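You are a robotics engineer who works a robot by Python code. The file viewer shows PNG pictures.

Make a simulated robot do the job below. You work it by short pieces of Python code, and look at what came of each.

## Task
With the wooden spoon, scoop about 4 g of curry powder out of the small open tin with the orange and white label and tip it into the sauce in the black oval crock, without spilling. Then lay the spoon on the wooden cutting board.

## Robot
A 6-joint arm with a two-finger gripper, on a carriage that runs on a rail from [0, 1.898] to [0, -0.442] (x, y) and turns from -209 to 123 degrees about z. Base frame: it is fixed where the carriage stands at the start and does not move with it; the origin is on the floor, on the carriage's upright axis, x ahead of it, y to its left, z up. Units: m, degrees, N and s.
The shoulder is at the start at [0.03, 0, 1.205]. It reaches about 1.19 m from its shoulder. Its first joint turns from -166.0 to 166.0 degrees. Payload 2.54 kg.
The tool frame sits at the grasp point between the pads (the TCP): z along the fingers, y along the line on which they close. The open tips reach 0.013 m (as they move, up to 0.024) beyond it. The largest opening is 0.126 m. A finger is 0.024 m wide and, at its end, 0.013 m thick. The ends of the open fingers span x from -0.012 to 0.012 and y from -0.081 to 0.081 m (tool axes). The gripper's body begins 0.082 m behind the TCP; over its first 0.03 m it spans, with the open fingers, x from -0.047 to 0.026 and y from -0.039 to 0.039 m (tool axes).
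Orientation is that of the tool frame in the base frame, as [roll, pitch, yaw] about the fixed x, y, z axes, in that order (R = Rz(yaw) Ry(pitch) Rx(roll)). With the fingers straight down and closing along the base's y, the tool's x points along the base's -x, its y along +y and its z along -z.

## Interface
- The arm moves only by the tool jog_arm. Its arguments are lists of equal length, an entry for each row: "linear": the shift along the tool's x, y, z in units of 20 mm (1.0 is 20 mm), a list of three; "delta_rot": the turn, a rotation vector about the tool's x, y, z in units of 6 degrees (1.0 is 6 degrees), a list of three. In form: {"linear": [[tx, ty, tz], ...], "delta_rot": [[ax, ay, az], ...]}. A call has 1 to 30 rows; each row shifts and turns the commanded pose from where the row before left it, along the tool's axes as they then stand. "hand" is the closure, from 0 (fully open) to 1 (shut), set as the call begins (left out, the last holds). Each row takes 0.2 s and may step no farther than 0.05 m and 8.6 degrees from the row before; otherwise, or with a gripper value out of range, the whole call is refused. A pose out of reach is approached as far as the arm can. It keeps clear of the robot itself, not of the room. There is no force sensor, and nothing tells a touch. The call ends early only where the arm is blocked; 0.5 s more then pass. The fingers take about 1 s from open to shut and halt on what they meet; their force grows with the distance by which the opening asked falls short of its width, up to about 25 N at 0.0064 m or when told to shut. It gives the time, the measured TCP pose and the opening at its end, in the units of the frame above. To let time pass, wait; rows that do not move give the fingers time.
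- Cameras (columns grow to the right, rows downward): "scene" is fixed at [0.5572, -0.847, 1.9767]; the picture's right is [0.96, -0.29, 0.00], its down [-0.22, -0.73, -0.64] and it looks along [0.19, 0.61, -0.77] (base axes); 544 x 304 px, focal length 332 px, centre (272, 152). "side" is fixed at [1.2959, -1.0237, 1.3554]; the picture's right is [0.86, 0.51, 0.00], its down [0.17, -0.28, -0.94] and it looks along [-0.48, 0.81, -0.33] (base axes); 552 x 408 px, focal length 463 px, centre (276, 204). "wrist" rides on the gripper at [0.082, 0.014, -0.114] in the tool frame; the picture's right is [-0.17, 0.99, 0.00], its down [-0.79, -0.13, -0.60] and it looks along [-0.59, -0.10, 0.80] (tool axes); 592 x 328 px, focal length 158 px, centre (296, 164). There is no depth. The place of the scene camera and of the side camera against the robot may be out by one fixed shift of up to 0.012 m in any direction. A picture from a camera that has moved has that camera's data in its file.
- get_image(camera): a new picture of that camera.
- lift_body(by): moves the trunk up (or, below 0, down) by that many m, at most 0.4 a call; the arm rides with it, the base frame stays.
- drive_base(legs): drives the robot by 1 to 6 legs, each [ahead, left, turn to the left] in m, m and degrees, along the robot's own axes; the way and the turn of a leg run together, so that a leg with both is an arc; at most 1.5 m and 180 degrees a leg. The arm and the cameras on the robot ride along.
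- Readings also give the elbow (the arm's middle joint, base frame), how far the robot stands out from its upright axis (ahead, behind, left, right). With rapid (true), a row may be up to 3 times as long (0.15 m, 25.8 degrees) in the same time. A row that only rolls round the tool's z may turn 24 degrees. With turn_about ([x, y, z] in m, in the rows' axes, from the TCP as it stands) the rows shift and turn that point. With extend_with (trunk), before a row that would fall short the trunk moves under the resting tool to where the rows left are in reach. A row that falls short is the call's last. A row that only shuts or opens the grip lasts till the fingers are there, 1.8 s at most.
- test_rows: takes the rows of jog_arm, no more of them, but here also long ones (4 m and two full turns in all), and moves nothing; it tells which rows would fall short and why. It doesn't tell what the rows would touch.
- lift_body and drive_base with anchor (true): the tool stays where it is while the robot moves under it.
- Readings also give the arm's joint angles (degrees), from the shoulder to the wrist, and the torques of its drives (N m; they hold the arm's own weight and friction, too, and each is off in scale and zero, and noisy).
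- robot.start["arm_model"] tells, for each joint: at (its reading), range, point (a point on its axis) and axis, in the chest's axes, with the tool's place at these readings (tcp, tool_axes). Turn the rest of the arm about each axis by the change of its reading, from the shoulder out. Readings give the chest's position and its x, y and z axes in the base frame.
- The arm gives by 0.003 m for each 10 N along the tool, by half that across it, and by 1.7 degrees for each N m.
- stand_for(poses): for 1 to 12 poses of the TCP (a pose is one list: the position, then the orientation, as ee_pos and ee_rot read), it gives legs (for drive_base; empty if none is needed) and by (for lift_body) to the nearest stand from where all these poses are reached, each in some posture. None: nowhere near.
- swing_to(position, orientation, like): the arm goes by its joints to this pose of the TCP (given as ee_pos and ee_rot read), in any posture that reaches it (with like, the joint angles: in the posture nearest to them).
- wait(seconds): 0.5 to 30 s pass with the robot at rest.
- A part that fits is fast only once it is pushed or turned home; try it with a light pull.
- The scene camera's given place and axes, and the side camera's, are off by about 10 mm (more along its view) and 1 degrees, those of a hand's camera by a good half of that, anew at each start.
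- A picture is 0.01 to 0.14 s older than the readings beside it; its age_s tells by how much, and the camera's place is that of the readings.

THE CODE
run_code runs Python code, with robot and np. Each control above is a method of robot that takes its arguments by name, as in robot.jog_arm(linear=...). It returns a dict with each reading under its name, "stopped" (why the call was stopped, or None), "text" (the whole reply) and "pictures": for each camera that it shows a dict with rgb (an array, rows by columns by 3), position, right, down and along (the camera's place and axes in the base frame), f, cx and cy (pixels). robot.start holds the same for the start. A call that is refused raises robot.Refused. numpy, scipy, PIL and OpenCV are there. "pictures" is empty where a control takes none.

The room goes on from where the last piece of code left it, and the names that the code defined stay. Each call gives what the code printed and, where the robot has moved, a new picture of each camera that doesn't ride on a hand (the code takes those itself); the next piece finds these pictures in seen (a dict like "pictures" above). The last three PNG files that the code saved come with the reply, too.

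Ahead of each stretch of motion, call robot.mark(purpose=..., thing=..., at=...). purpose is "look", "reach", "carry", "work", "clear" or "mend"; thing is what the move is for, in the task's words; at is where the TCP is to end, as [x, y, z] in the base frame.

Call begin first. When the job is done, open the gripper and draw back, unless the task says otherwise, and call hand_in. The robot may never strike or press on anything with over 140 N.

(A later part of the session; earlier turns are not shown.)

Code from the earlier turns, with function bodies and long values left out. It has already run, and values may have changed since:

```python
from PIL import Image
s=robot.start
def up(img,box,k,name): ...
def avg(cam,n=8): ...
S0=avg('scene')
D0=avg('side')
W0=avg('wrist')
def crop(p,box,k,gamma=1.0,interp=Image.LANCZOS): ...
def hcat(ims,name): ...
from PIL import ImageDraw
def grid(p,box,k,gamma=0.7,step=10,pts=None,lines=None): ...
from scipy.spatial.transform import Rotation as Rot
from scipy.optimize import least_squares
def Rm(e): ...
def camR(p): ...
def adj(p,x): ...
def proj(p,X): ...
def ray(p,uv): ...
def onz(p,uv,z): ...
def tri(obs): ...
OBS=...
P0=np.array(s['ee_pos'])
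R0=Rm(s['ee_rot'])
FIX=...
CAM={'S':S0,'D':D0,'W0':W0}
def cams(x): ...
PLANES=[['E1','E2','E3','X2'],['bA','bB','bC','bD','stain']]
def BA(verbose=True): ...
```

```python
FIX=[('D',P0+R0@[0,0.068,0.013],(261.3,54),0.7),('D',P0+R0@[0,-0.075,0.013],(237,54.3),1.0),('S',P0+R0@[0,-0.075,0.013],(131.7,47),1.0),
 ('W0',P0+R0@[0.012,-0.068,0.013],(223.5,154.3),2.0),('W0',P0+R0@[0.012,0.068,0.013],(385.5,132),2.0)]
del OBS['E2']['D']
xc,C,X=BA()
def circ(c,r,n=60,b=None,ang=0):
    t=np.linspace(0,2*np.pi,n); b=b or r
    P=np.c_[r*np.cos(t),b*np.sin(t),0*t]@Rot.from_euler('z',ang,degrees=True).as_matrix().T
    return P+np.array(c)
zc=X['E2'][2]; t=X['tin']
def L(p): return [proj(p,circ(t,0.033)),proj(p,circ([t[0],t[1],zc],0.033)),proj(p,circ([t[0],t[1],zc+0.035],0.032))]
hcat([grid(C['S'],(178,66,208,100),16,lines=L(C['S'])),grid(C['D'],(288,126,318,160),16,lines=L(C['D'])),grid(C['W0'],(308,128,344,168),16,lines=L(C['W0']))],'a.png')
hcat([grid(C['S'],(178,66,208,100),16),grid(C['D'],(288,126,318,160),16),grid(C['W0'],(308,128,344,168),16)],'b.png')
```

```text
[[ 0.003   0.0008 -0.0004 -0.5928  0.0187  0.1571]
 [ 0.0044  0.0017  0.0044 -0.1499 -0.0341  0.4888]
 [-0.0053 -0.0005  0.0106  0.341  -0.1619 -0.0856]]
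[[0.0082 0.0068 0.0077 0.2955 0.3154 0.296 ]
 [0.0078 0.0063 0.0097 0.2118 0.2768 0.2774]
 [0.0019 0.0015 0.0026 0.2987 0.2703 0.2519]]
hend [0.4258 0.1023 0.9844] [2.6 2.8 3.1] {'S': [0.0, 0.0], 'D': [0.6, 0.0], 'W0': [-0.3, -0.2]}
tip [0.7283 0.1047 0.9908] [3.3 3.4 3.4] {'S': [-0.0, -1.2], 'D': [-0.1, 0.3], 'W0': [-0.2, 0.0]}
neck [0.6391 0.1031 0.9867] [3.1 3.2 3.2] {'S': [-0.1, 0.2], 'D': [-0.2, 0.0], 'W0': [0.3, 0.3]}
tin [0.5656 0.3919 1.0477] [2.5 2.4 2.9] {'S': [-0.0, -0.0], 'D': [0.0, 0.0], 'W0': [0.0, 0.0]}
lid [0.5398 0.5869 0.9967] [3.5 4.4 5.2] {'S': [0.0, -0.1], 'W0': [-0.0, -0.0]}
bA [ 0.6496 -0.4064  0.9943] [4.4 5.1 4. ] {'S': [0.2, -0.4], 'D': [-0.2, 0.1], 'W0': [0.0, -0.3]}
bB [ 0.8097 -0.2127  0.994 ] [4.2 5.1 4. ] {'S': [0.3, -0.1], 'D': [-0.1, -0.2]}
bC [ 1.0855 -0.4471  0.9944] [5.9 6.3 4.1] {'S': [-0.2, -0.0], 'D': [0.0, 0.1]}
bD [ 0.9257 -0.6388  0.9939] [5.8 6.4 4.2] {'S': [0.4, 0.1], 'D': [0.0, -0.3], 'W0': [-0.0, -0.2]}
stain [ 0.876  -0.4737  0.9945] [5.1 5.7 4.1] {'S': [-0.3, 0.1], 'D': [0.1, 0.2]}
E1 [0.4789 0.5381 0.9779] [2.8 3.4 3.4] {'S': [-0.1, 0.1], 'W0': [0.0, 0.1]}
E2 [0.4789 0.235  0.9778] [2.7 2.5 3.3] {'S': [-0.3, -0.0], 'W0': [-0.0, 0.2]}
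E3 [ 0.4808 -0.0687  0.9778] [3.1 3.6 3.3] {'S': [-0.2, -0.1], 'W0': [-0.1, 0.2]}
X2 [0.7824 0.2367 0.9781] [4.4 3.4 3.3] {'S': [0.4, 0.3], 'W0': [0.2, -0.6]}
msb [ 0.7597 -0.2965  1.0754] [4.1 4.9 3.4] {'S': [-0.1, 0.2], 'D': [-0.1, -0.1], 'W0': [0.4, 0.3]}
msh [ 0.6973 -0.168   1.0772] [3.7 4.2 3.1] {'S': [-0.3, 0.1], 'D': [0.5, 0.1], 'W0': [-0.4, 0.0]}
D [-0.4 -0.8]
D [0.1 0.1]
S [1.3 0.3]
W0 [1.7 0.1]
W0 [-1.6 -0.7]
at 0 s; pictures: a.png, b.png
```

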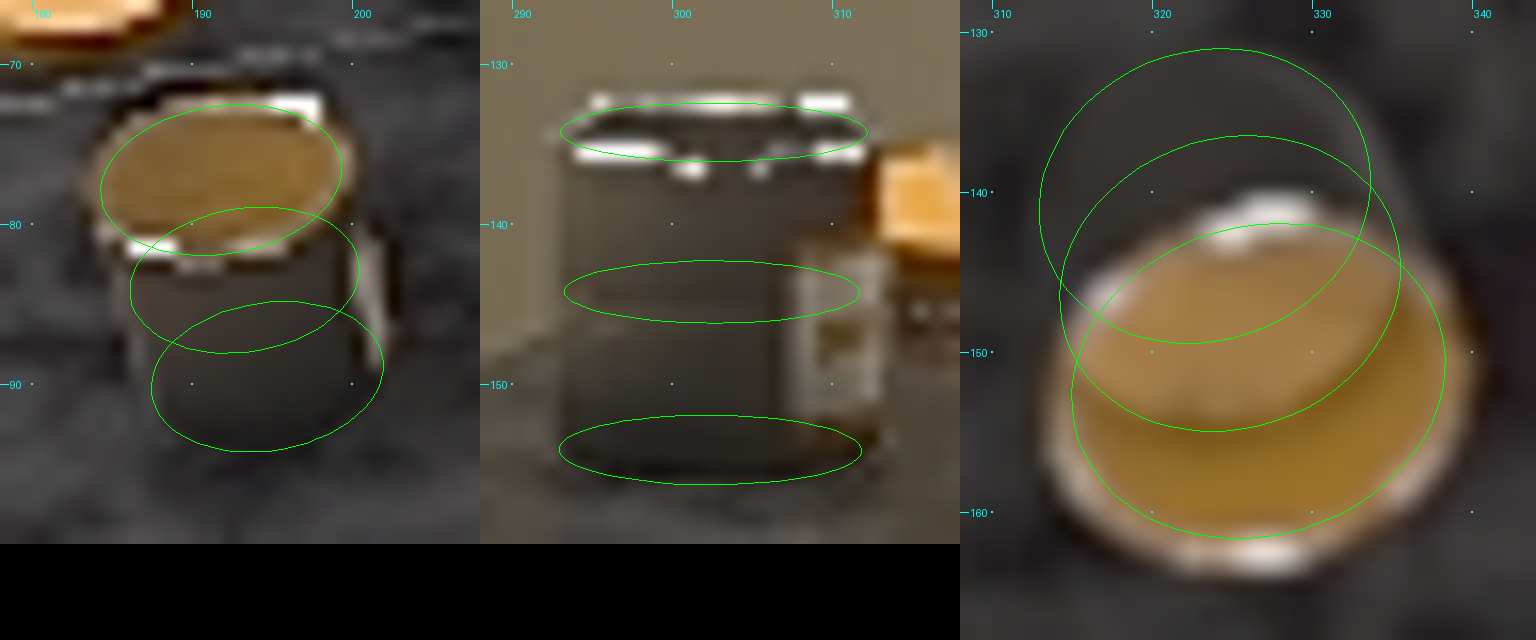

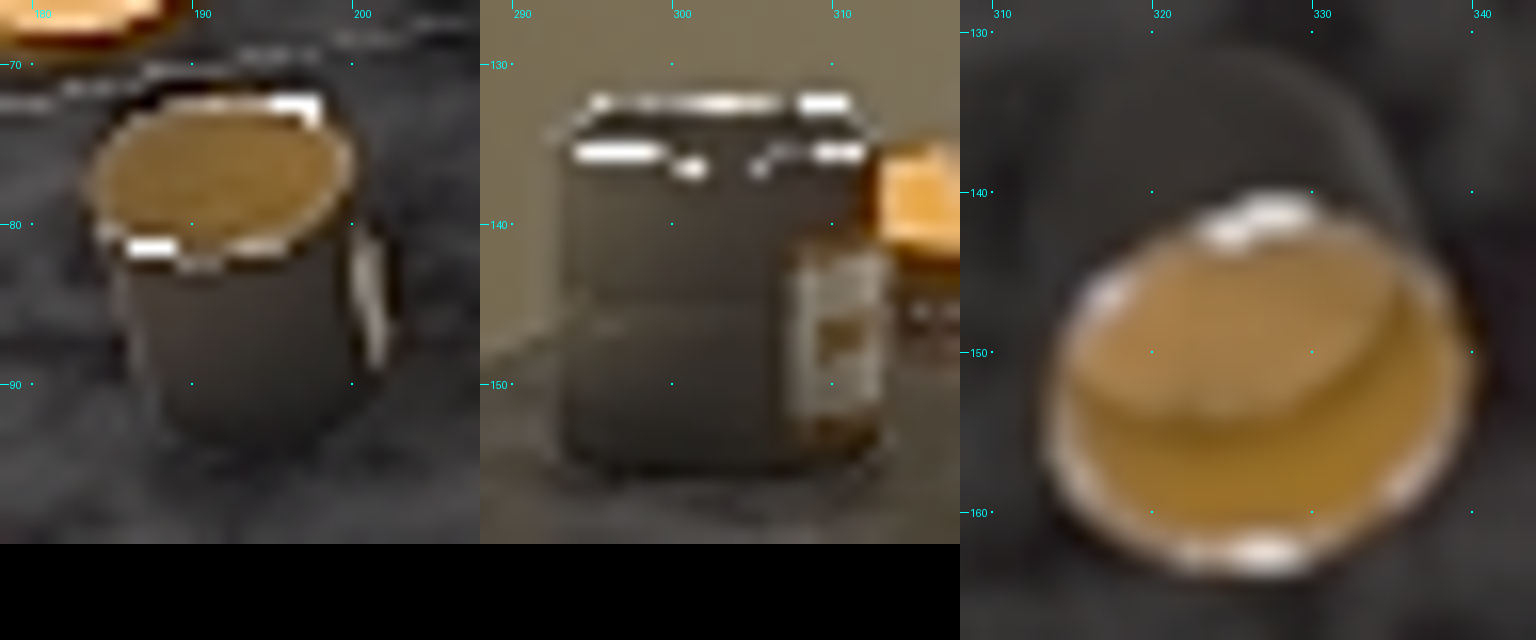

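```python
def ell(p,pts,z0):
    return np.array([onz(p,q,z0) for q in pts])
# crock outer rim and inner lip
Sr=[(243,82),(247,96),(257,106),(270,112),(285,114.5),(300,114),(320,100),(321,90),(316,78),(305,68),(290,63),(275,61)]
Si=[(251,85),(255,97),(265,104),(285,109),(305,106),(313,97),(312,86),(303,76),(290,70),(275,67.5),(260,70)]
Di=[(329.5,137),(335,141),(350,144),(375,146),(400,145),(413,142),(416.5,138.5),(410,134.5),(390,130),(370,128.7),(345,130.5)]
def fitE(sets):
    def res(x):
        r=[]
        for p,pts in sets:
            P=ell(p,pts,x[2])-x[:3]; P=P@Rot.from_euler('z',x[5],degrees=True).as_matrix()
            r+=list((np.hypot(P[:,0]/x[3],P[:,1]/x[4])-1))
        return r
    return least_squares(res,[0.88,0.17,1.14,0.13,0.1,-60]).x
print('crock inner',fitE([(C['S'],Si),(C['D'],Di)]))
print('red pot',tri([(C['S'],(228.5,28)),(C['D'],(385,104.5))]))
print('cup',tri([(C['S'],(267.5,174.5)),(C['D'],(238,177))]))
print('far pot',tri([(C['S'],(268.3,23)),(C['D'],(458,130))]))
hcat([grid(C['S'],(215,115,250,137),20),grid(C['W0'],(234,162,264,196),20)],'a.png')
grid(C['D'],(265,163,312,188),24).save('b.png')
# arm model
am=s['arm_model']
def Rx(a): return Rot.from_euler('x',a,degrees=True).as_matrix()
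def Ry(a): return Rot.from_euler('y',a,degrees=True).as_matrix()
def Rz(a): return Rot.from_euler('z',a,degrees=True).as_matrix()
K0=np.array([[0,0,1],[0,1,0],[-1,0,0]],float)  # tool axes at j=0 (z along +x)
K0=Ry(-90)@np.array(am['tool_axes']).T
def ik(P,R,base=(0,0),zs=1.2033):
    w=np.array(P)-0.2357*R[:,2]; d=w-[base[0]+0.03,base[1],zs]
    az=np.degrees(np.arctan2(d[1],d[0])); r=np.hypot(d[0],d[1])-0.069
    D=np.hypot(r,d[2]); l1,l2=0.447,0.443
    j4=np.degrees(np.arccos(np.clip((D*D-l1*l1-l2*l2)/(2*l1*l2),-1,1)))
    j2=np.degrees(np.arctan2(r,d[2])-np.arctan2(l2*np.sin(np.radians(j4)),l1+l2*np.cos(np.radians(j4))))
    e=Rot.from_matrix(Rz(-az)@R@K0.T).as_euler('XYX',degrees=True)
    return np.round([-az,j2,j4,*e],1)
print(ik(P0,R0))
Rtop=np.array([[0,0,1],[0,-1,0],[1,0,0]],float) # x up, z ahead
def RT(yaw,pitch): return Rz(yaw)@Ry(pitch)@Rtop
for b in (0,-0.3,-0.38):
    print(b,'grasp',ik([0.452,0.102,0.99],RT(0,25),(0,b)),'tin',ik([0.43,0.39,1.23],RT(0,80),(0,b)),'lvl',ik([0.32,0.39,1.15],RT(0,25),(0,b)),'board',ik([0.73,-0.42,1.02],RT(-15,28),(0,b)))
def pose6(P,R): return list(map(float,P))+list(map(float,Rot.from_matrix(R).as_euler('xyz',degrees=True)))
print(robot.stand_for(poses=[pose6([0.452,0.102,0.99],RT(0,25)),pose6([0.40,0.102,1.02],RT(0,25)),pose6([0.43,0.39,1.23],RT(0,80)),pose6([0.32,0.39,1.15],RT(0,25)),pose6([0.73,-0.42,1.02],RT(-15,28))]))
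```

```text
crock inner [-2974.43365646  1757.21087032     1.11887647  3455.46143077    22.83013815   -30.56413522]
red pot [0.78452092 0.59016488 1.13771844]
cup [ 0.73177254 -0.23009122  1.07427839]
far pot [1.01657668 0.72323214 1.0490308 ]
[-43.2  -0.9 102.5  -0.   90.   43.2]
0 grasp [ -26.1   48.9  154.2  -43.3   35.5 -130.8] tin [ -47.4    7.5  107.1   -7.4   83.2 -132.2] lvl [-78.9  14.5 136.2 -64.6  80.  -94.7] board [ 36.3  46.4 102.9  34.3  34.6 140.3]
-0.3 grasp [ -62.6   43.7  126.5  -62.3   65.3 -102.4] tin [ -62.5   38.1   64.    -8.9   85.4 -117.1] lvl [-83.7  40.8  90.4 -64.9  84.3 -92.7] board [   7.6   39.6  120.7  -13.7   28.9 -164.4]
-0.38 grasp [ -66.6   46.3  116.2  -63.1   68.9 -100.4] tin [ -65.    49.3   45.    -9.1   85.8 -114.7] lvl [-84.3  49.   75.  -64.9  84.9 -92.4] board [  -1.6   39.4  121.3  -28.2   32.2 -147.6]
{'stopped': None, 'text': 'legs: [[0.0, 0.2251, 0.0]]\nby: -0.3', 'legs': [[0.0, 0.2251, 0.0]], 'by': -0.3, 'pictures': {}}
at 0 s; pictures: scene, side, a.png, b.png
```

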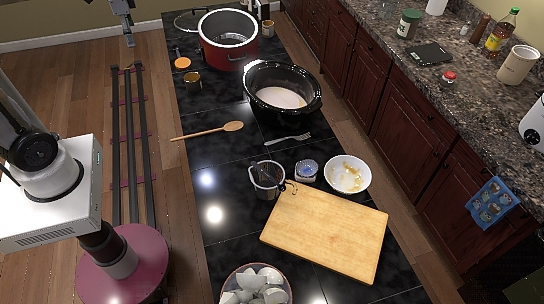

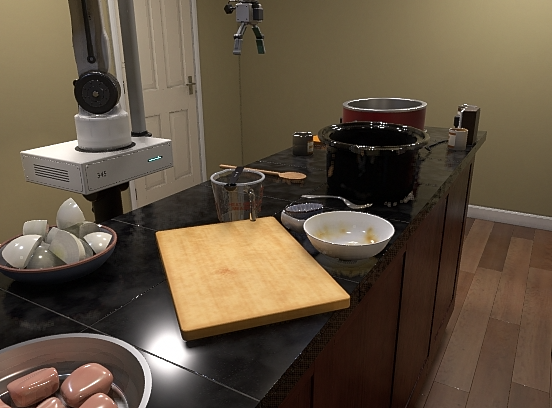

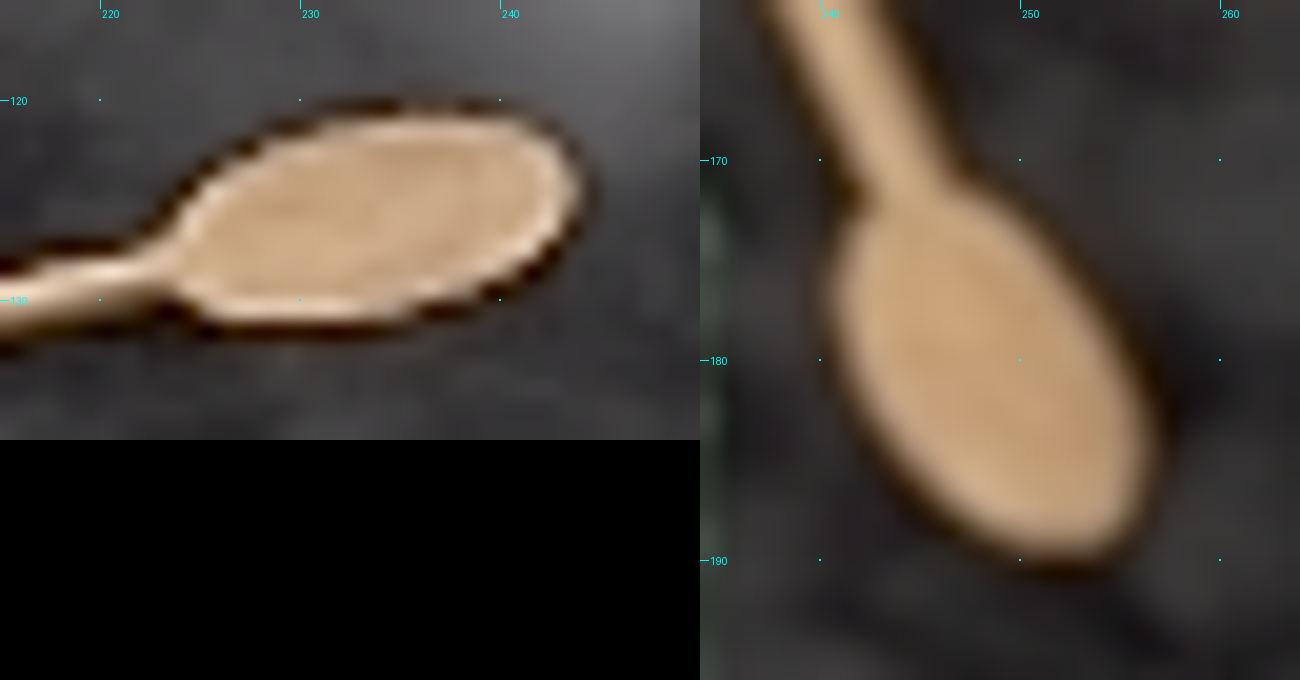

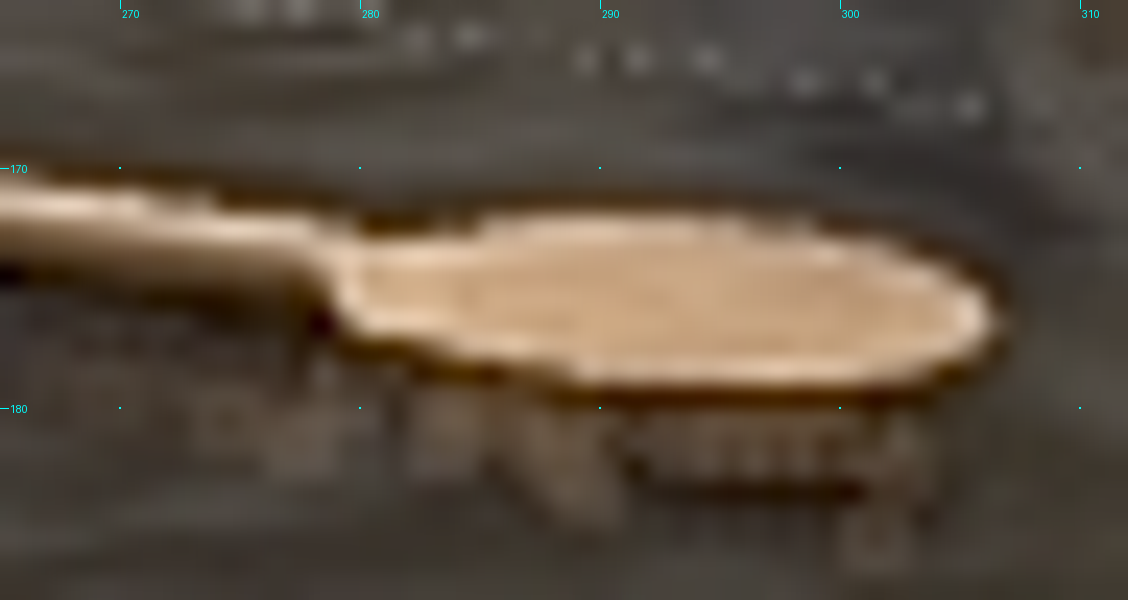

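```python
def fitE(sets,x0):
    def res(x):
        r=[]
        for p,pts in sets:
            E=proj(p,circ(x[:3],x[3],400,x[4],x[5]))
            for q in pts: r.append(np.min(np.linalg.norm(E-q,axis=1)))
        return r
    return least_squares(res,x0,x_scale=[.01,.01,.01,.01,.01,5],diff_step=1e-3).x
print('crock inner',fitE([(C['S'],Si),(C['D'],Di)],[0.88,0.14,1.12,0.125,0.1,-60]))
bS=[(224,127),(227,123.3),(231,121.3),(236,120.6),(241,121.2),(243.9,124.2),(242,127.7),(238,130),(232,131.3),(226,131),(223.5,129.3)]
bD=[(279,175),(282,173),(286,172),(292,171.7),(299,172.4),(304,174),(306.4,176.2),(303,178.6),(296,179),(289,178.8),(283,177.5)]
bW=[(242,173),(240.6,177.5),(242,183),(246,187.5),(251,189.7),(254.5,189.2),(256.5,184.5),(254.7,178.8),(251,174),(247,171.6)]
eb=fitE([(C['S'],bS),(C['D'],bD),(C['W0'],bW)],[0.684,0.104,0.988,0.044,0.026,0]); print('bowl',eb)
def test_to(P,R,P1=P0,R1=R0,via=None):
    lin=[];rot=[]
    for (p,r) in (via or [])+[(P,R)]:
        lin.append(list(R1.T@(np.array(p)-P1)/0.02)); rot.append(list(np.degrees(Rot.from_matrix(R1.T@r).as_rotvec())/6)); P1,R1=np.array(p),r
    return robot.test_rows(linear=lin,delta_rot=rot)
mid=[(P0+[0.03,0.03,-0.03],Rz(90)@R0)]
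for nm,P,R in [('grasp',[0.452,0.102+0.38,0.99],RT(0,25)),('grasp hi',[0.452,0.102+0.38,1.15],RT(0,25)),('tin',[0.43,0.39+0.38,1.23],RT(0,80)),('lvl',[0.32,0.39+0.38,1.15],RT(0,25)),('board',[0.73,-0.42+0.38,1.02],RT(-15,28))]:
    o=test_to(P,R,via=mid); print(nm,ik(P,R),o['text'])
```

```text
crock inner [  0.8987667    0.13274183   1.11658442   0.13415267   0.11267461 -62.43598623]
bowl [ 0.68486706  0.10228063  0.98899814  0.044159    0.02892038 -0.45241464]
grasp [ -66.6   46.3  116.2  -63.1   68.9 -100.4] would fall short: row 2 (row 2: the arm would meet the robot's body; short by 0.289 m and 94.0 degrees; the last pose is in reach with the trunk moved by -0.05 m; with extend_with the robot looks for a place from which the rows are in reach)
grasp hi [ -66.6   25.6  118.   -63.1   68.9 -100.4] would fall short: row 2 (row 2: the arm would meet the robot's body; short by 0.157 m and 91.0 degrees; no clear posture reaches the last pose from here; it does with the tool turned by [0.0, -30.0, 0.0] degrees about the base axes; with extend_with the robot looks for a place from which the rows are in reach)
tin [ -65.    49.3   45.    -9.1   85.8 -114.7] would fall short: row 2 (row 2: the arm would meet the robot's body; short by 0.374 m and 83.0 degrees; another posture of the arm reaches the last pose; with extend_with the robot looks for a place from which the rows are in reach)
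lvl [-84.3  49.   75.  -64.9  84.9 -92.4] would fall short: row 2 (row 2: the arm would meet the robot's body; short by 0.403 m and 98.0 degrees; another posture of the arm reaches the last pose; with extend_with the robot looks for a place from which the rows are in reach)
board [  -1.6   39.4  121.3  -28.2   32.2 -147.6] every row is in reach
at 0 s; pictures: scene, side
```

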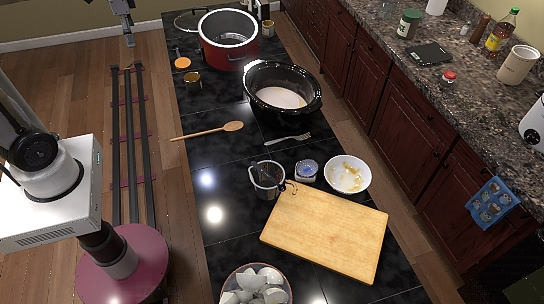

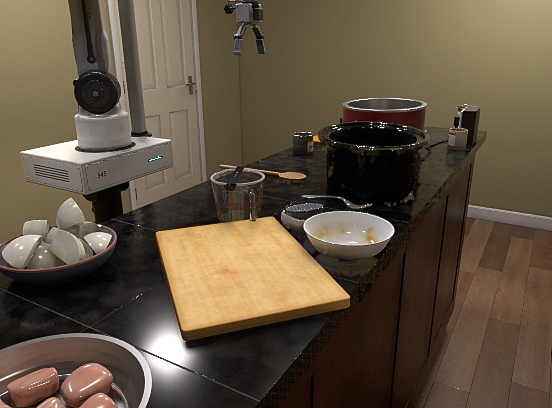

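```python
def fk(j,base=(0,0),zs=1.2033):
    j1,j2,j4,j5,j6,j7=j
    r=0.447*np.sin(np.radians(j2))+0.443*np.sin(np.radians(j2+j4))+0.069
    z=0.447*np.cos(np.radians(j2))+0.443*np.cos(np.radians(j2+j4))
    R=Rz(-j1)@Rx(j5)@Ry(j6)@Rx(j7)@K0
    w=np.array([base[0]+0.03,base[1],zs])+Rz(-j1)@[r,0,z]
    return w+0.2357*R[:,2],R
j0=ik(P0,R0); print(fk(j0)[0])
def test_j(js,n=6):
    path=[];a=np.array(j0,float)
    for b in js:
        b=np.array(b,float)
        for t in np.linspace(0,1,n+1)[1:]: path.append(fk(a+(b-a)*t))
        a=b
    return test_to(*path[-1],via=path[:-1])['text']
for j7 in (-60,-75,-90,-105,-120,-137,-165):
    print(j7,test_j([[-43.2,-0.9,102.5,0,90,j7]],10))
print()
for j in ([-66.6,46.3,116.2,-63.1,68.9,-100.4],[-66.6,40,116.2,-63.1,68.9,-100.4],[-65,49.3,45,-9.1,85.8,-114.7],[-84.3,49,75,-64.9,84.9,-92.4]):
    print(j,test_j([j],20))
```

```text
[0.3915179  0.3394879  1.32546734]
-60 every row is in reach
-75 every row is in reach
-90 every row is in reach
-105 every row is in reach
-120 every row is in reach
-137 every row is in reach
-165 every row is in reach

[-66.6, 46.3, 116.2, -63.1, 68.9, -100.4] would fall short: row 4, 5, 6, 7, 8, 9, 10, 11, 12, 13, 14, 15, 16, 17, 18, 19, 20 (row 4: the arm would meet the robot's body; short by 0.007 m and 3.0 degrees; the last pose is in reach with the trunk moved by -0.05 m; with extend_with the robot looks for a place from which the rows are in reach)
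[-66.6, 40, 116.2, -63.1, 68.9, -100.4] would fall short: row 5, 6, 7, 8, 9, 10, 11, 12, 13, 14, 15, 16, 17, 18, 19, 20 (row 5: the arm would meet the robot's body; short by 0.016 m and 7.0 degrees; another posture of the arm reaches the last pose; with extend_with the robot looks for a place from which the rows are in reach)
[-65, 49.3, 45, -9.1, 85.8, -114.7] would fall short: row 4, 5, 6, 7, 8, 9, 10, 11, 12, 13, 14, 15, 16, 17, 18, 19, 20 (row 4: the arm would meet the robot's body; short by 0.007 m and 3.0 degrees; another posture of the arm reaches the last pose; with extend_with the robot looks for a place from which the rows are in reach)
[-84.3, 49, 75, -64.9, 84.9, -92.4] would fall short: row 4, 5, 6, 7, 8, 9, 10, 11, 12, 13, 14, 15, 16, 17, 18, 19, 20 (row 4: the arm would meet the robot's body; short by 0.013 m and 6.0 degrees; another posture of the arm reaches the last pose; with extend_with the robot looks for a place from which the rows are in reach)
at 0 s; pictures: scene, side
```

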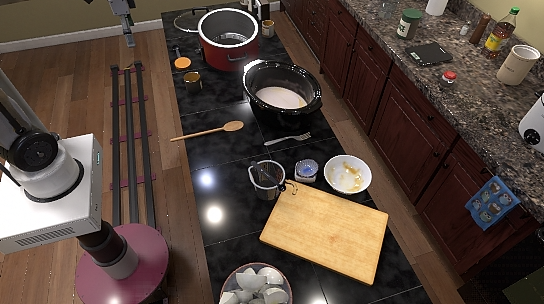

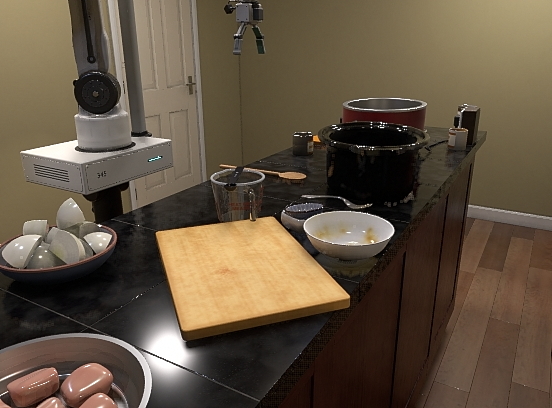

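```python
hcat([grid(S0,(0,40,190,304),4,step=20),grid(D0,(0,0,200,264),4,step=20)],'a.png')
import re
def short(t):
    m=re.search(r'row (\d+): ([^;]*);',t); return 'ok' if 'every row' in t else (m.group(1)+' '+m.group(2)[-22:] if m else t)
for j1 in (-100,-80,-66,-55,-43,-30,-15,0,20,45):
    print(j1,short(test_j([[j1,-0.9,102.5,0,90,43.2],[j1,50,80,0,90,43.2]],10)))
```

```text
-100 2  meet the robot's body
-80 3  meet the robot's body
-66 4  meet the robot's body
-55 7  meet the robot's body
-43 13  meet the robot's body
-30 ok
-15 ok
0 ok
20 ok
45 ok
at 0 s; pictures: scene, side, a.png
```

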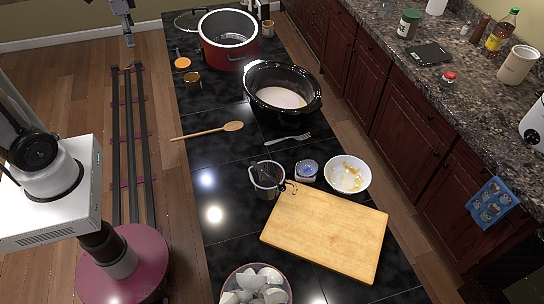

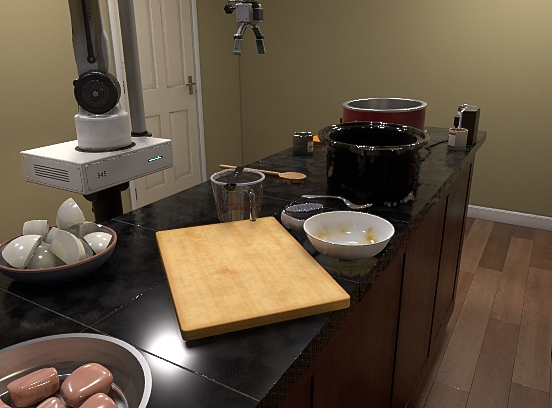

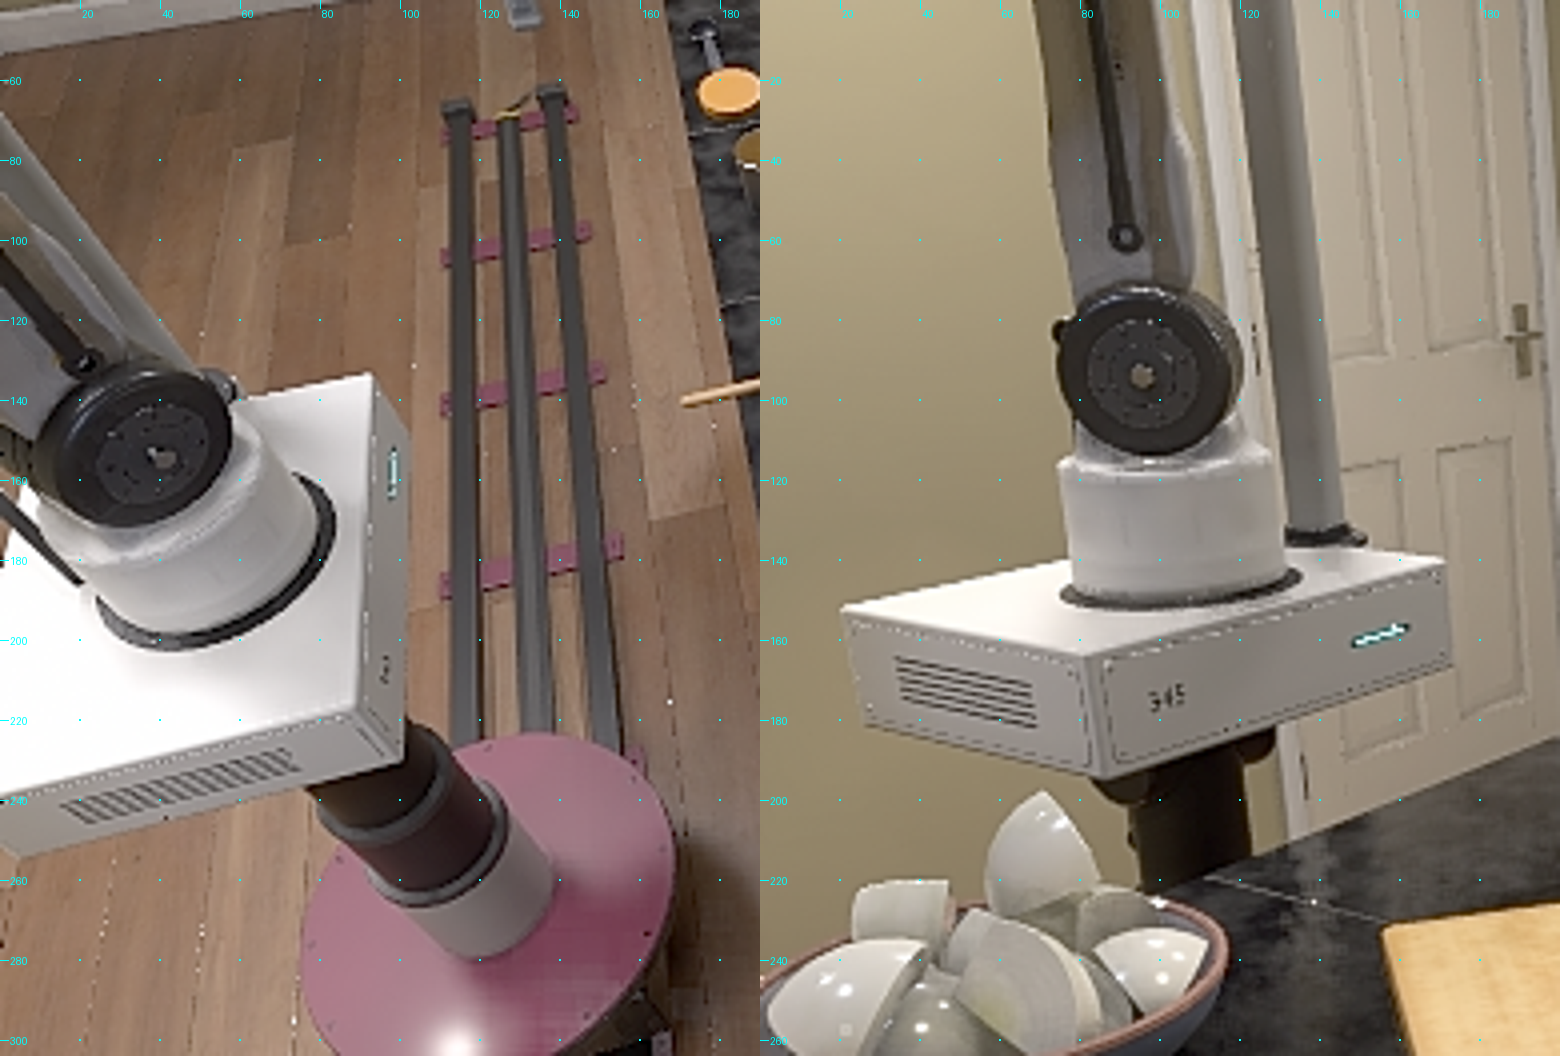

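```python
def rel(P,R,by,hd): return Rz(-hd)@(np.array(P)-[0,by,0]),Rz(-hd)@R
for by,hd in ((-0.33,60),(-0.38,60)):
    print(by,hd)
    js=[]
    for nm,P,R in [('start',P0,R0),('pre',[0.39,0.102,1.02],RT(0,25)),('grasp',[0.452,0.102,0.985],RT(0,25)),('lvl',[0.32,0.39,1.15],RT(0,25)),('tin',[0.43,0.39,1.25],RT(0,80)),('lvl',[0.32,0.39,1.17],RT(0,25)),('crock',[0.66,0.14,1.2],RT(0,25)),('board',[0.73,-0.42,1.02],RT(-15,28))]:
        j=ik(*rel(P,R,by,hd)); js.append(j); print(nm,j,short(test_j(js[-2:] if nm!='start' else js,10)))
```

```text
-0.33 60
start [ 0.4 31.6 61.5 -0.  90.  59.6] ok
pre [ -8.3  38.4 129.8 -63.4  70.4 -99.5] 20 (1 is at the shoulder)
grasp [  -1.2   44.8  124.9  -62.    64.1 -103.1] 9 (1 is at the shoulder)
lvl [-22.5  41.4  89.4 -64.8  83.2 -93.2] 9 (1 is at the shoulder)
tin [  -1.7   39.1   59.8   -8.8   85.3 -118. ] 4  meet the robot's body
lvl [-22.5  39.7  89.1 -64.8  83.2 -93.2] ok
crock [  14.2   29.3  102.3  -57.    50.8 -112.3] 4  meet the robot's body
board [  66.9   40.3  118.6  -14.9   29.1 -163.1] ok
-0.38 60
start [-1.5 38.3 50.8  0.  90.  61.5] ok
pre [-10.5  40.3 123.2 -63.7  72.4 -98.5] 20 (1 is at the shoulder)
grasp [  -3.9   46.3  118.6  -62.6   66.5 -101.7] 10 (1 is at the shoulder)
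lvl [-23.   46.4  79.9 -64.8  83.7 -93. ] 10 (1 is at the shoulder)
tin [  -3.3   46.1   48.    -9.    85.5 -116.3] 3  meet the robot's body
lvl [-23.   44.9  79.6 -64.8  83.7 -93. ] ok
crock [  11.1   32.9   96.1  -58.2   53.4 -110.3] 3  meet the robot's body
board [  61.4   40.2  119.1  -23.9   30.9 -152.6] ok
at 0 s; pictures: scene, side
```

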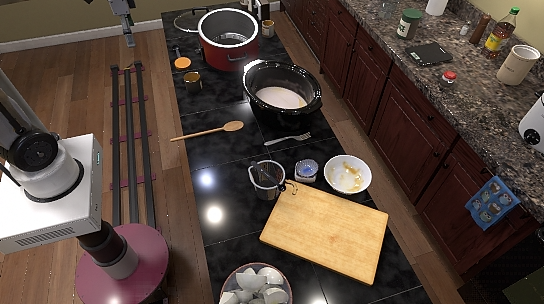

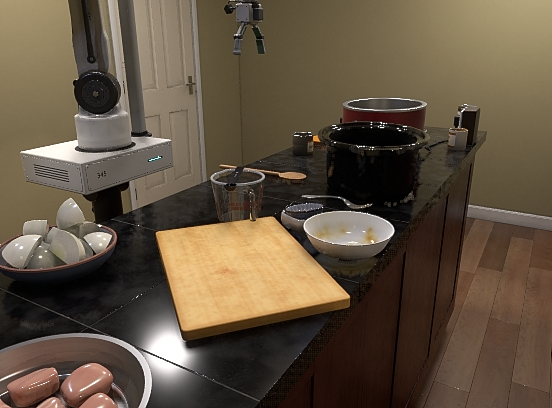

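```python
safe=[0,0,100,0,90,0]
for j in ([-10.5,40.3,123.2,-63.7,72.4,-98.5],[-3.9,46.3,118.6,-62.6,66.5,-101.7],[-3.9,30,118.6,-62.6,66.5,-101.7],[-3.9,20,140,-62.6,66.5,-101.7],[-3.9,60,100,-62.6,66.5,-101.7],[-3.9,50,130,-62.6,66.5,-101.7]):
    print(j,test_j([safe,j],14))
for j in ([-3.3,46.1,48.,-9.,85.5,-116.3],[-23.,44.9,79.6,-64.8,83.7,-93.],[-23.,30,85,-64.8,83.7,-93.],[-3.3,42,40.,9.,95,-116.3]):
    print(j,test_j([safe,j],14))
```

```text
[-10.5, 40.3, 123.2, -63.7, 72.4, -98.5] would fall short: row 28 (row 28: joint 3 at its end (1 is at the shoulder); short by 0.008 m and 5.0 degrees; the last pose is in reach with the trunk moved by -0.05 m; with extend_with the robot looks for a place from which the rows are in reach)
[-3.9, 46.3, 118.6, -62.6, 66.5, -101.7] would fall short: row 28 (row 28: joint 3 at its end (1 is at the shoulder); short by 0.013 m and 8.0 degrees; the last pose is in reach with the trunk moved by -0.05 m; with extend_with the robot looks for a place from which the rows are in reach)
[-3.9, 30, 118.6, -62.6, 66.5, -101.7] every row is in reach
[-3.9, 20, 140, -62.6, 66.5, -101.7] every row is in reach
[-3.9, 60, 100, -62.6, 66.5, -101.7] every row is in reach
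[-3.9, 50, 130, -62.6, 66.5, -101.7] would fall short: row 25, 26, 27, 28 (row 25: joint 3 at its end (1 is at the shoulder); short by 0.009 m and 3.0 degrees; the last pose is in reach with the trunk moved by -0.15 m; with extend_with the robot looks for a place from which the rows are in reach)
[-3.3, 46.1, 48.0, -9.0, 85.5, -116.3] every row is in reach
[-23.0, 44.9, 79.6, -64.8, 83.7, -93.0] every row is in reach
[-23.0, 30, 85, -64.8, 83.7, -93.0] every row is in reach
[-3.3, 42, 40.0, 9.0, 95, -116.3] every row is in reach
at 0 s; pictures: scene, side
```

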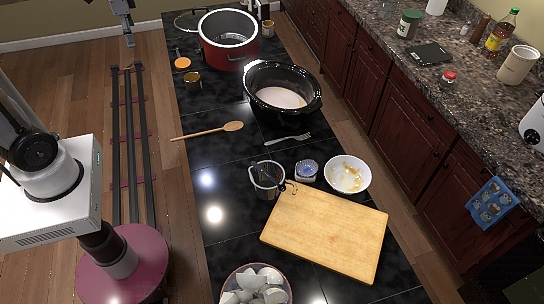

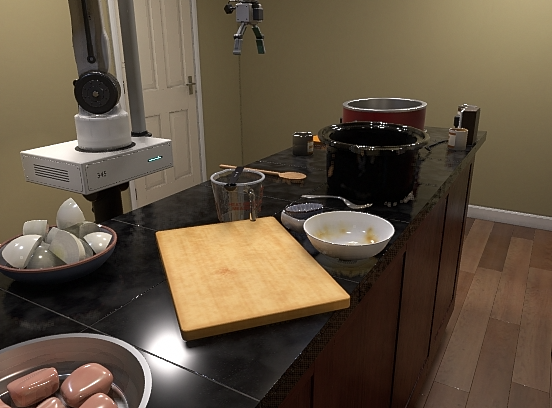

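```python
robot.mark(purpose='reach',thing='wooden spoon',at=[0.452,0.102,0.987])
o=robot.lift_body(by=-0.09); print(o['text'])
W1=avg('wrist'); st1=o
o=robot.drive_base(legs=[[-0.095,-0.35,60]],anchor=True); print(o['text'])
W2=avg('wrist'); st2=o
grid(W1,(130,60,450,260),5).save('a.png'); grid(W2,(130,60,450,260),5).save('b.png')
```

```text
t: 1.8
ee_pos: [0.3925, 0.3385, 1.2357]
ee_rot: [-180.0, 0.0, 180.0]
finger_gap: 0.1245
joint angles: [-43.1, -0.9, 0.0, 103.1, 0.0, 90.0, 43.1]
joint torques: [1.26, -15.67, -0.43, -22.24, 0.11, 0.38, 0.07]
elbow: [0.0255, -0.0036, 1.5641]
trunk travel left (down, up): [-0.335, 0.155]
robot x, y, heading: [0.0006, 0.0005, -0.2]
stands out: [0.445, 0.238, 2.128, 0.672]
chest position: [-0.0011, 0.0008, 1.1172]
chest axes: [[1.0, 0.0, 0.0], [0.0, 1.0, 0.0], [0.0, 0.0, 1.0]]
t: 10.7
ee_pos: [0.3876, 0.3437, 1.2353]
ee_rot: [180.0, -0.2, -179.5]
finger_gap: 0.125
joint angles: [0.2, 32.1, 0.0, 93.5, 0.1, 90.1, 59.6]
joint torques: [1.91, -35.4, -0.66, -23.16, 0.12, 0.39, 0.05]
elbow: [0.1336, -0.1, 1.4973]
trunk travel left (down, up): [-0.338, 0.152]
robot x, y, heading: [0.0006, -0.3334, 60.2]
stands out: [2.201, 0.36, 1.333, 0.282]
chest position: [-0.0003, -0.3322, 1.1173]
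chest axes: [[0.4956, 0.8685, -0.0002], [-0.8685, 0.4956, -0.0001], [0.0, 0.0002, 1.0]]
cut short: leg 1
at 11 s; pictures: scene, side, a.png, b.png
```

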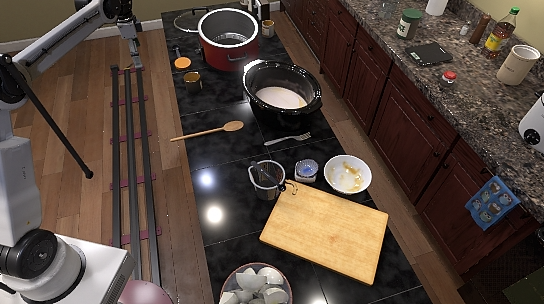

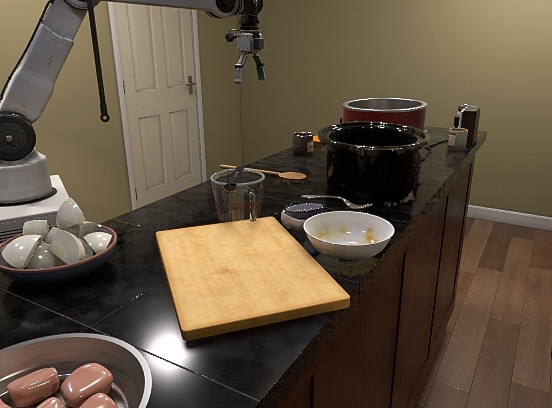

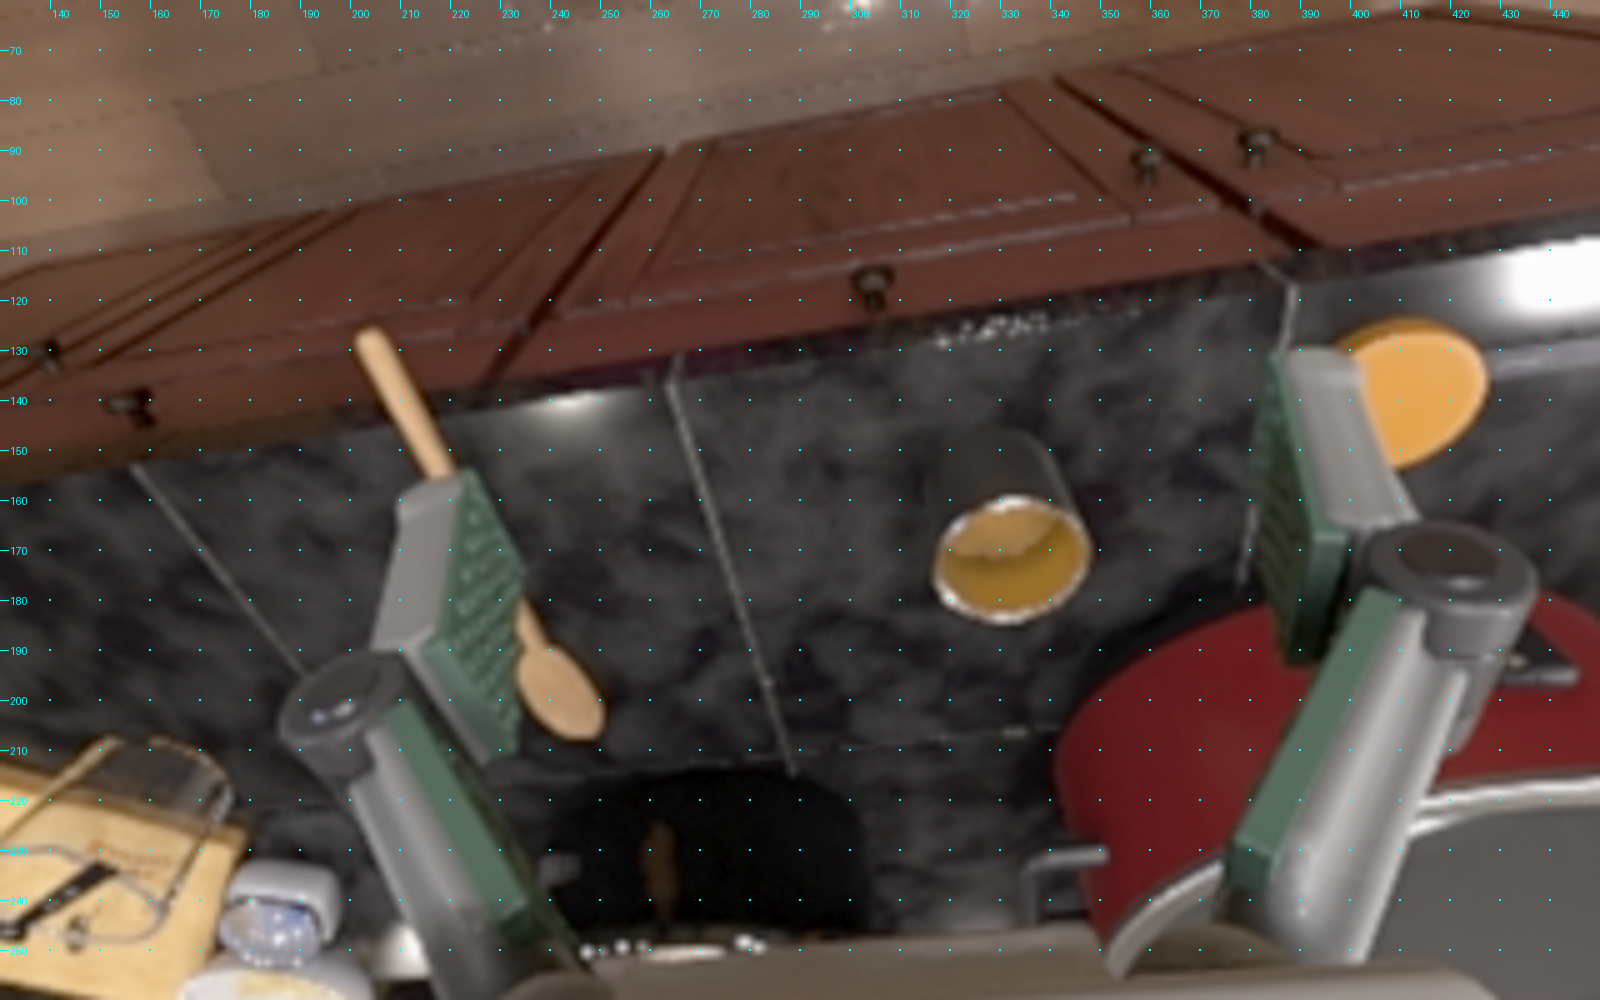

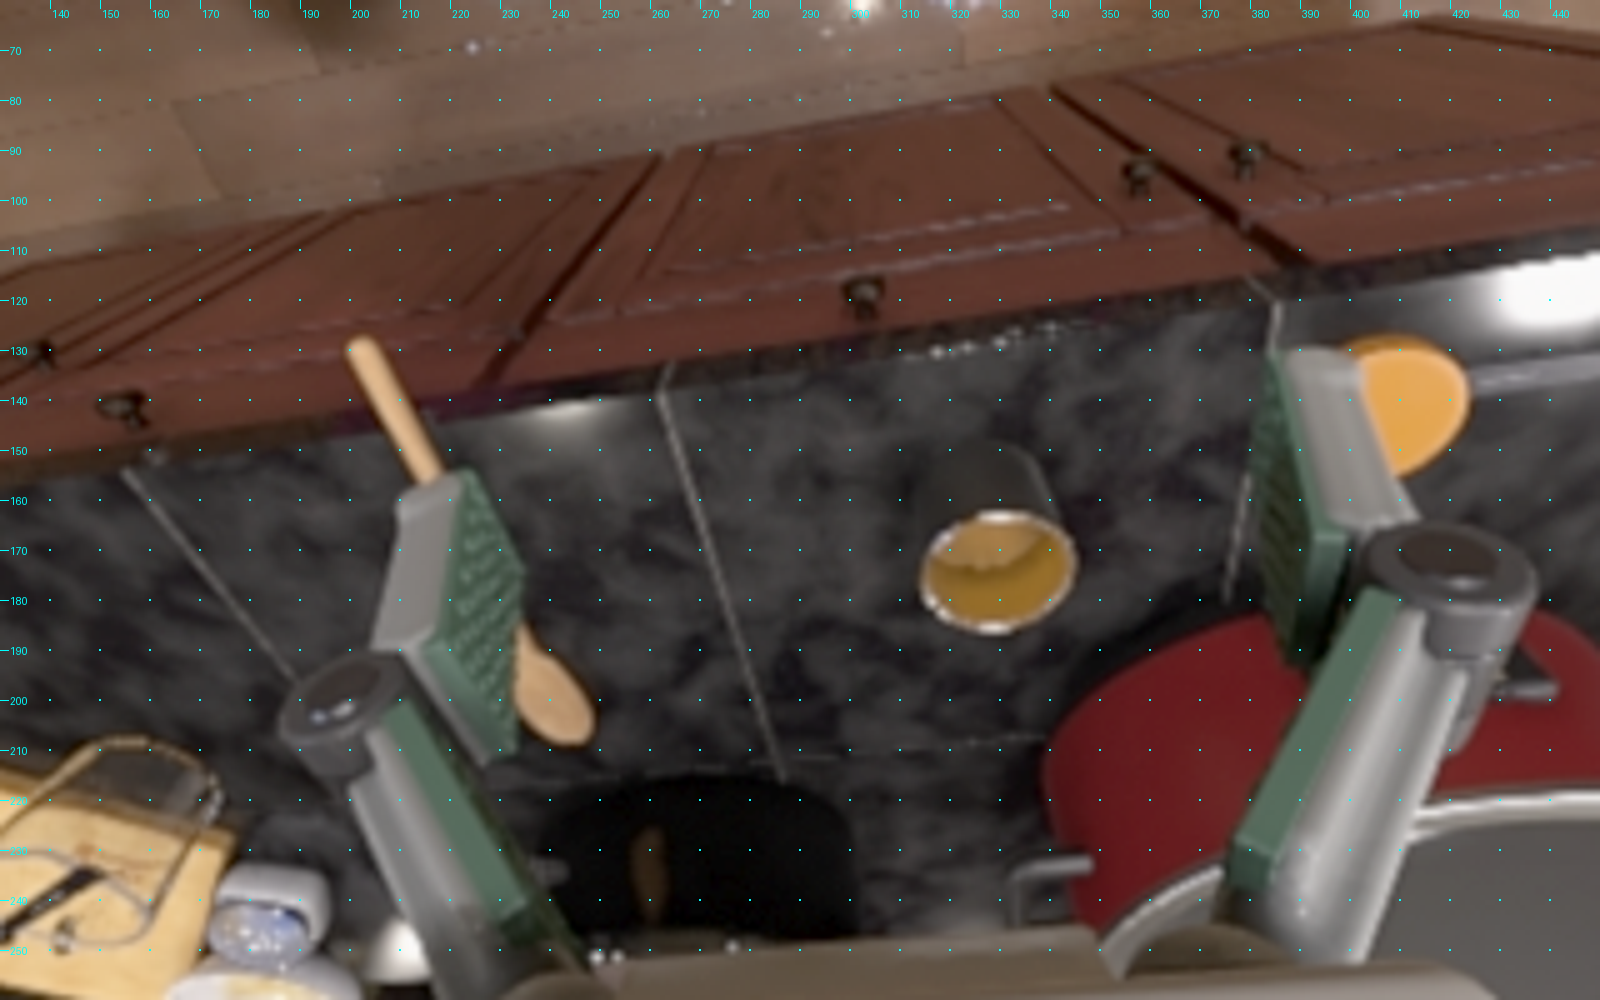

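```python
BY,HD,ZS=-0.333,60.2,1.115
def IK(P,R):
    Pr,Rr=rel(P,R,BY,HD); return ik(Pr,Rr,zs=ZS)
def FK(j):
    P,R=fk(j,zs=ZS); return Rz(HD)@P+[0,BY,0],Rz(HD)@R
def meas(o): return np.array(o['ee_pos']),Rm(o['ee_rot'])
CP,CR=meas(st2)
def rows(path,P1=None,R1=None):
    P1=CP if P1 is None else P1; R1=CR if R1 is None else R1
    lin=[];rot=[]
    for p,r in path:
        lin.append([float(v) for v in R1.T@(np.array(p)-P1)/0.02]); rot.append([float(v) for v in np.degrees(Rot.from_matrix(R1.T@r).as_rotvec())/6]); P1,R1=np.array(p),r
    return lin,rot
def stepinfo(path):
    l,r=rows(path); return len(l),round(np.linalg.norm(l,axis=1).max()*20,1),round(np.linalg.norm(r,axis=1).max()*6,1)
def test(path):
    l,r=rows(path); return robot.test_rows(linear=l,delta_rot=r)['text']
def go(path,hand=None,show=True):
    global CP,CR,last
    for i in range(0,len(path),30):
        pp=path[i:i+30]
        l,r=rows(pp); kw={} if hand is None else {'hand':hand}
        last=robot.jog_arm(linear=l,delta_rot=r,**kw)
        CP,CR=np.array(pp[-1][0]),pp[-1][1]
        if last['stopped']: print('STOPPED',last['stopped']); break
    P,R=meas(last)
    if show: print('t',last['t'],'pos',P,'rot',last['ee_rot'],'gap',last['finger_gap'],'err mm',np.round((P-CP)*1000,1),'deg',np.round(np.degrees(Rot.from_matrix(R@CR.T).as_rotvec()),2),last['joint angles'],last['joint torques'])
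    return last
def ease(n,k=0.25):
    t=(np.arange(n)+0.5)/n; v=np.minimum(1,np.minimum(t,1-t)/k+0.15); c=np.cumsum(v); return c/c[-1]
ja=IK(CP,CR); print(ja)
Ppre=np.array([0.395,0.1025,1.03]); jb=IK(Ppre,RT(0,25)); print(jb)
def fpath(t):
    P,R=FK(ja+(jb-ja)*t)
    P=CP0+(Ppre-CP0)*np.array([t,t,t**1.5])
    return P,R
CP0=CP.copy()
for t in np.linspace(0,1,11):
    P,R=fpath(t); cam=P+R@[0.082,0.014,-0.114]
    pc=dict(position=cam,right=R@[-0.164,0.986,0],down=R@[-0.79,-0.132,-0.598],along=R@[-0.59,-0.098,0.8015],f=158.3,cx=296,cy=164)
    print(round(t,1),np.round(P,3),np.round(R[:,2],2),IK(P,R),'tin',proj(pc,X['tin']).round(),np.linalg.norm(cam-X['tin']).round(2),'bowl',proj(pc,eb[:3]).round(),np.linalg.norm(cam-eb[:3]).round(2),'hend',proj(pc,X['hend']).round())
path=[fpath(t) for t in ease(30)]; print(stepinfo(path),test(path))
```

```text
[ 0.1 32.3 60.5  0.2 90.1 59.6]
[ -7.7  23.1 130.4 -63.3  70.  -99.7]
0.0 [0.388 0.344 1.235] [-0.  0. -1.] [ 0.1 32.3 60.5  0.2 90.1 59.6] tin [326. 173.] 0.4 bowl [239. 199.] 0.58 hend [201. 127.]
0.1 [0.388 0.32  1.229] [ 0.11 -0.02 -0.99] [-1.  28.3 67.7 -6.2 88.1 44. ] tin [318. 169.] 0.4 bowl [219. 171.] 0.56 hend [195.  84.]
0.2 [0.389 0.295 1.217] [ 0.22 -0.04 -0.97] [ -2.1  24.6  75.1 -12.5  86.2  28.4] tin [311. 169.] 0.4 bowl [205. 141.] 0.54 hend [206.  39.]
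0.3 [0.39  0.271 1.202] [ 0.33 -0.06 -0.94] [ -3.2  21.4  82.7 -18.9  84.4  12.7] tin [303. 172.] 0.4 bowl [200. 109.] 0.51 hend [238.   4.]
0.4 [0.391 0.247 1.183] [ 0.44 -0.07 -0.9 ] [ -4.3  18.7  90.2 -25.4  82.6  -3. ] tin [293. 177.] 0.4 bowl [205.  79.] 0.48 hend [284.  -7.]
0.5 [0.391 0.223 1.163] [ 0.54 -0.07 -0.84] [ -5.3  16.7  97.7 -31.8  80.8 -18.8] tin [277. 183.] 0.41 bowl [219.  55.] 0.46 hend [329.  12.]
0.6 [0.392 0.199 1.14 ] [ 0.63 -0.07 -0.77] [ -6.2  15.4 105.  -38.2  79.  -34.7] tin [256. 186.] 0.41 bowl [238.  41.] 0.44 hend [357.  51.]
0.7 [0.393 0.175 1.115] [ 0.72 -0.06 -0.7 ] [ -7.   15.1 112.1 -44.5  77.1 -50.7] tin [227. 183.] 0.41 bowl [257.  37.] 0.42 hend [362.  95.]
0.8 [0.394 0.151 1.088] [ 0.79 -0.05 -0.61] [ -7.5  16.  118.8 -50.8  75.1 -66.9] tin [191. 170.] 0.41 bowl [272.  39.] 0.41 hend [350. 130.]
0.9 [0.394 0.127 1.06 ] [ 0.85 -0.03 -0.52] [ -7.8  18.6 125.  -57.1  72.7 -83.3] tin [147. 141.] 0.4 bowl [282.  43.] 0.4 hend [327. 152.]
1.0 [0.395 0.102 1.03 ] [ 0.91  0.   -0.42] [ -7.7  23.1 130.4 -63.3  70.  -99.7] tin [95. 83.] 0.4 bowl [289.  45.] 0.39 hend [300. 158.]
(30, np.float64(15.1), np.float64(7.9)) every row is in reach
at 11 s; pictures: scene, side
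```

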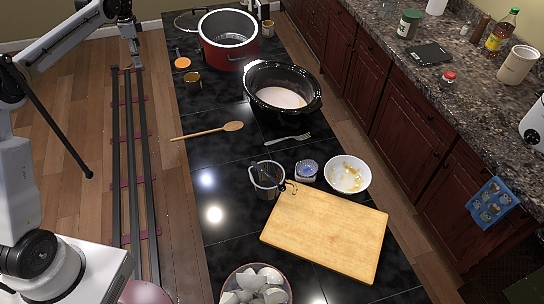

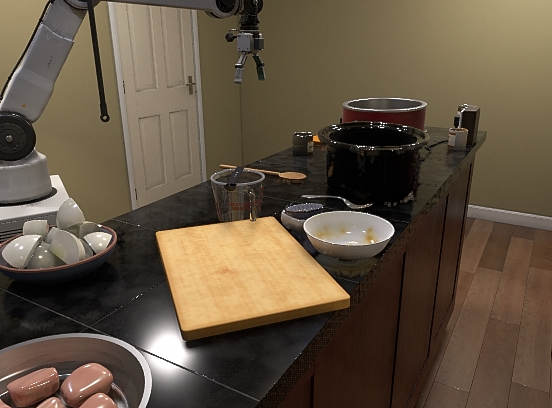

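```python
robot.mark(purpose='reach',thing='wooden spoon',at=[0.452,0.102,0.987])
st3=go(path[:17],hand=0.65); W3=avg('wrist',6)
st4=go(path[17:]); W4=avg('wrist',6); S4=avg('scene',4); D4=avg('side',4)
grid(W3,(150,0,470,230),5).save('a.png'); grid(W4,(60,0,400,230),5).save('b.png')
hcat([grid(S4,(110,90,200,170),8),grid(D4,(150,100,250,190),8)],'c.png')
```

```text
t 14.8 pos [0.3905 0.2029 1.1434] rot [-143.4, -11.0, -82.2] gap 0.0433 err mm [-1.4 -0.6 -0.9] deg [-0.05  0.26 -0.07] [-5.8, 16.1, 0.0, 121.8, -36.7, 79.4, -31.9] [0.76, -24.01, -0.28, -20.68, -1.11, 0.24, 0.07]
t 17.9 pos [0.3956 0.104  1.0301] rot [-179.7, -64.8, -0.3] gap 0.0433 err mm [0.6 1.5 0.1] deg [ 0.07  0.22 -0.07] [-7.5, 26.5, 0.0, 159.8, -63.2, 70.0, -99.7] [1.05, -22.04, -0.52, -10.7, -1.61, 0.27, 0.08]
at 18 s; pictures: scene, side, a.png, b.png, c.png
```

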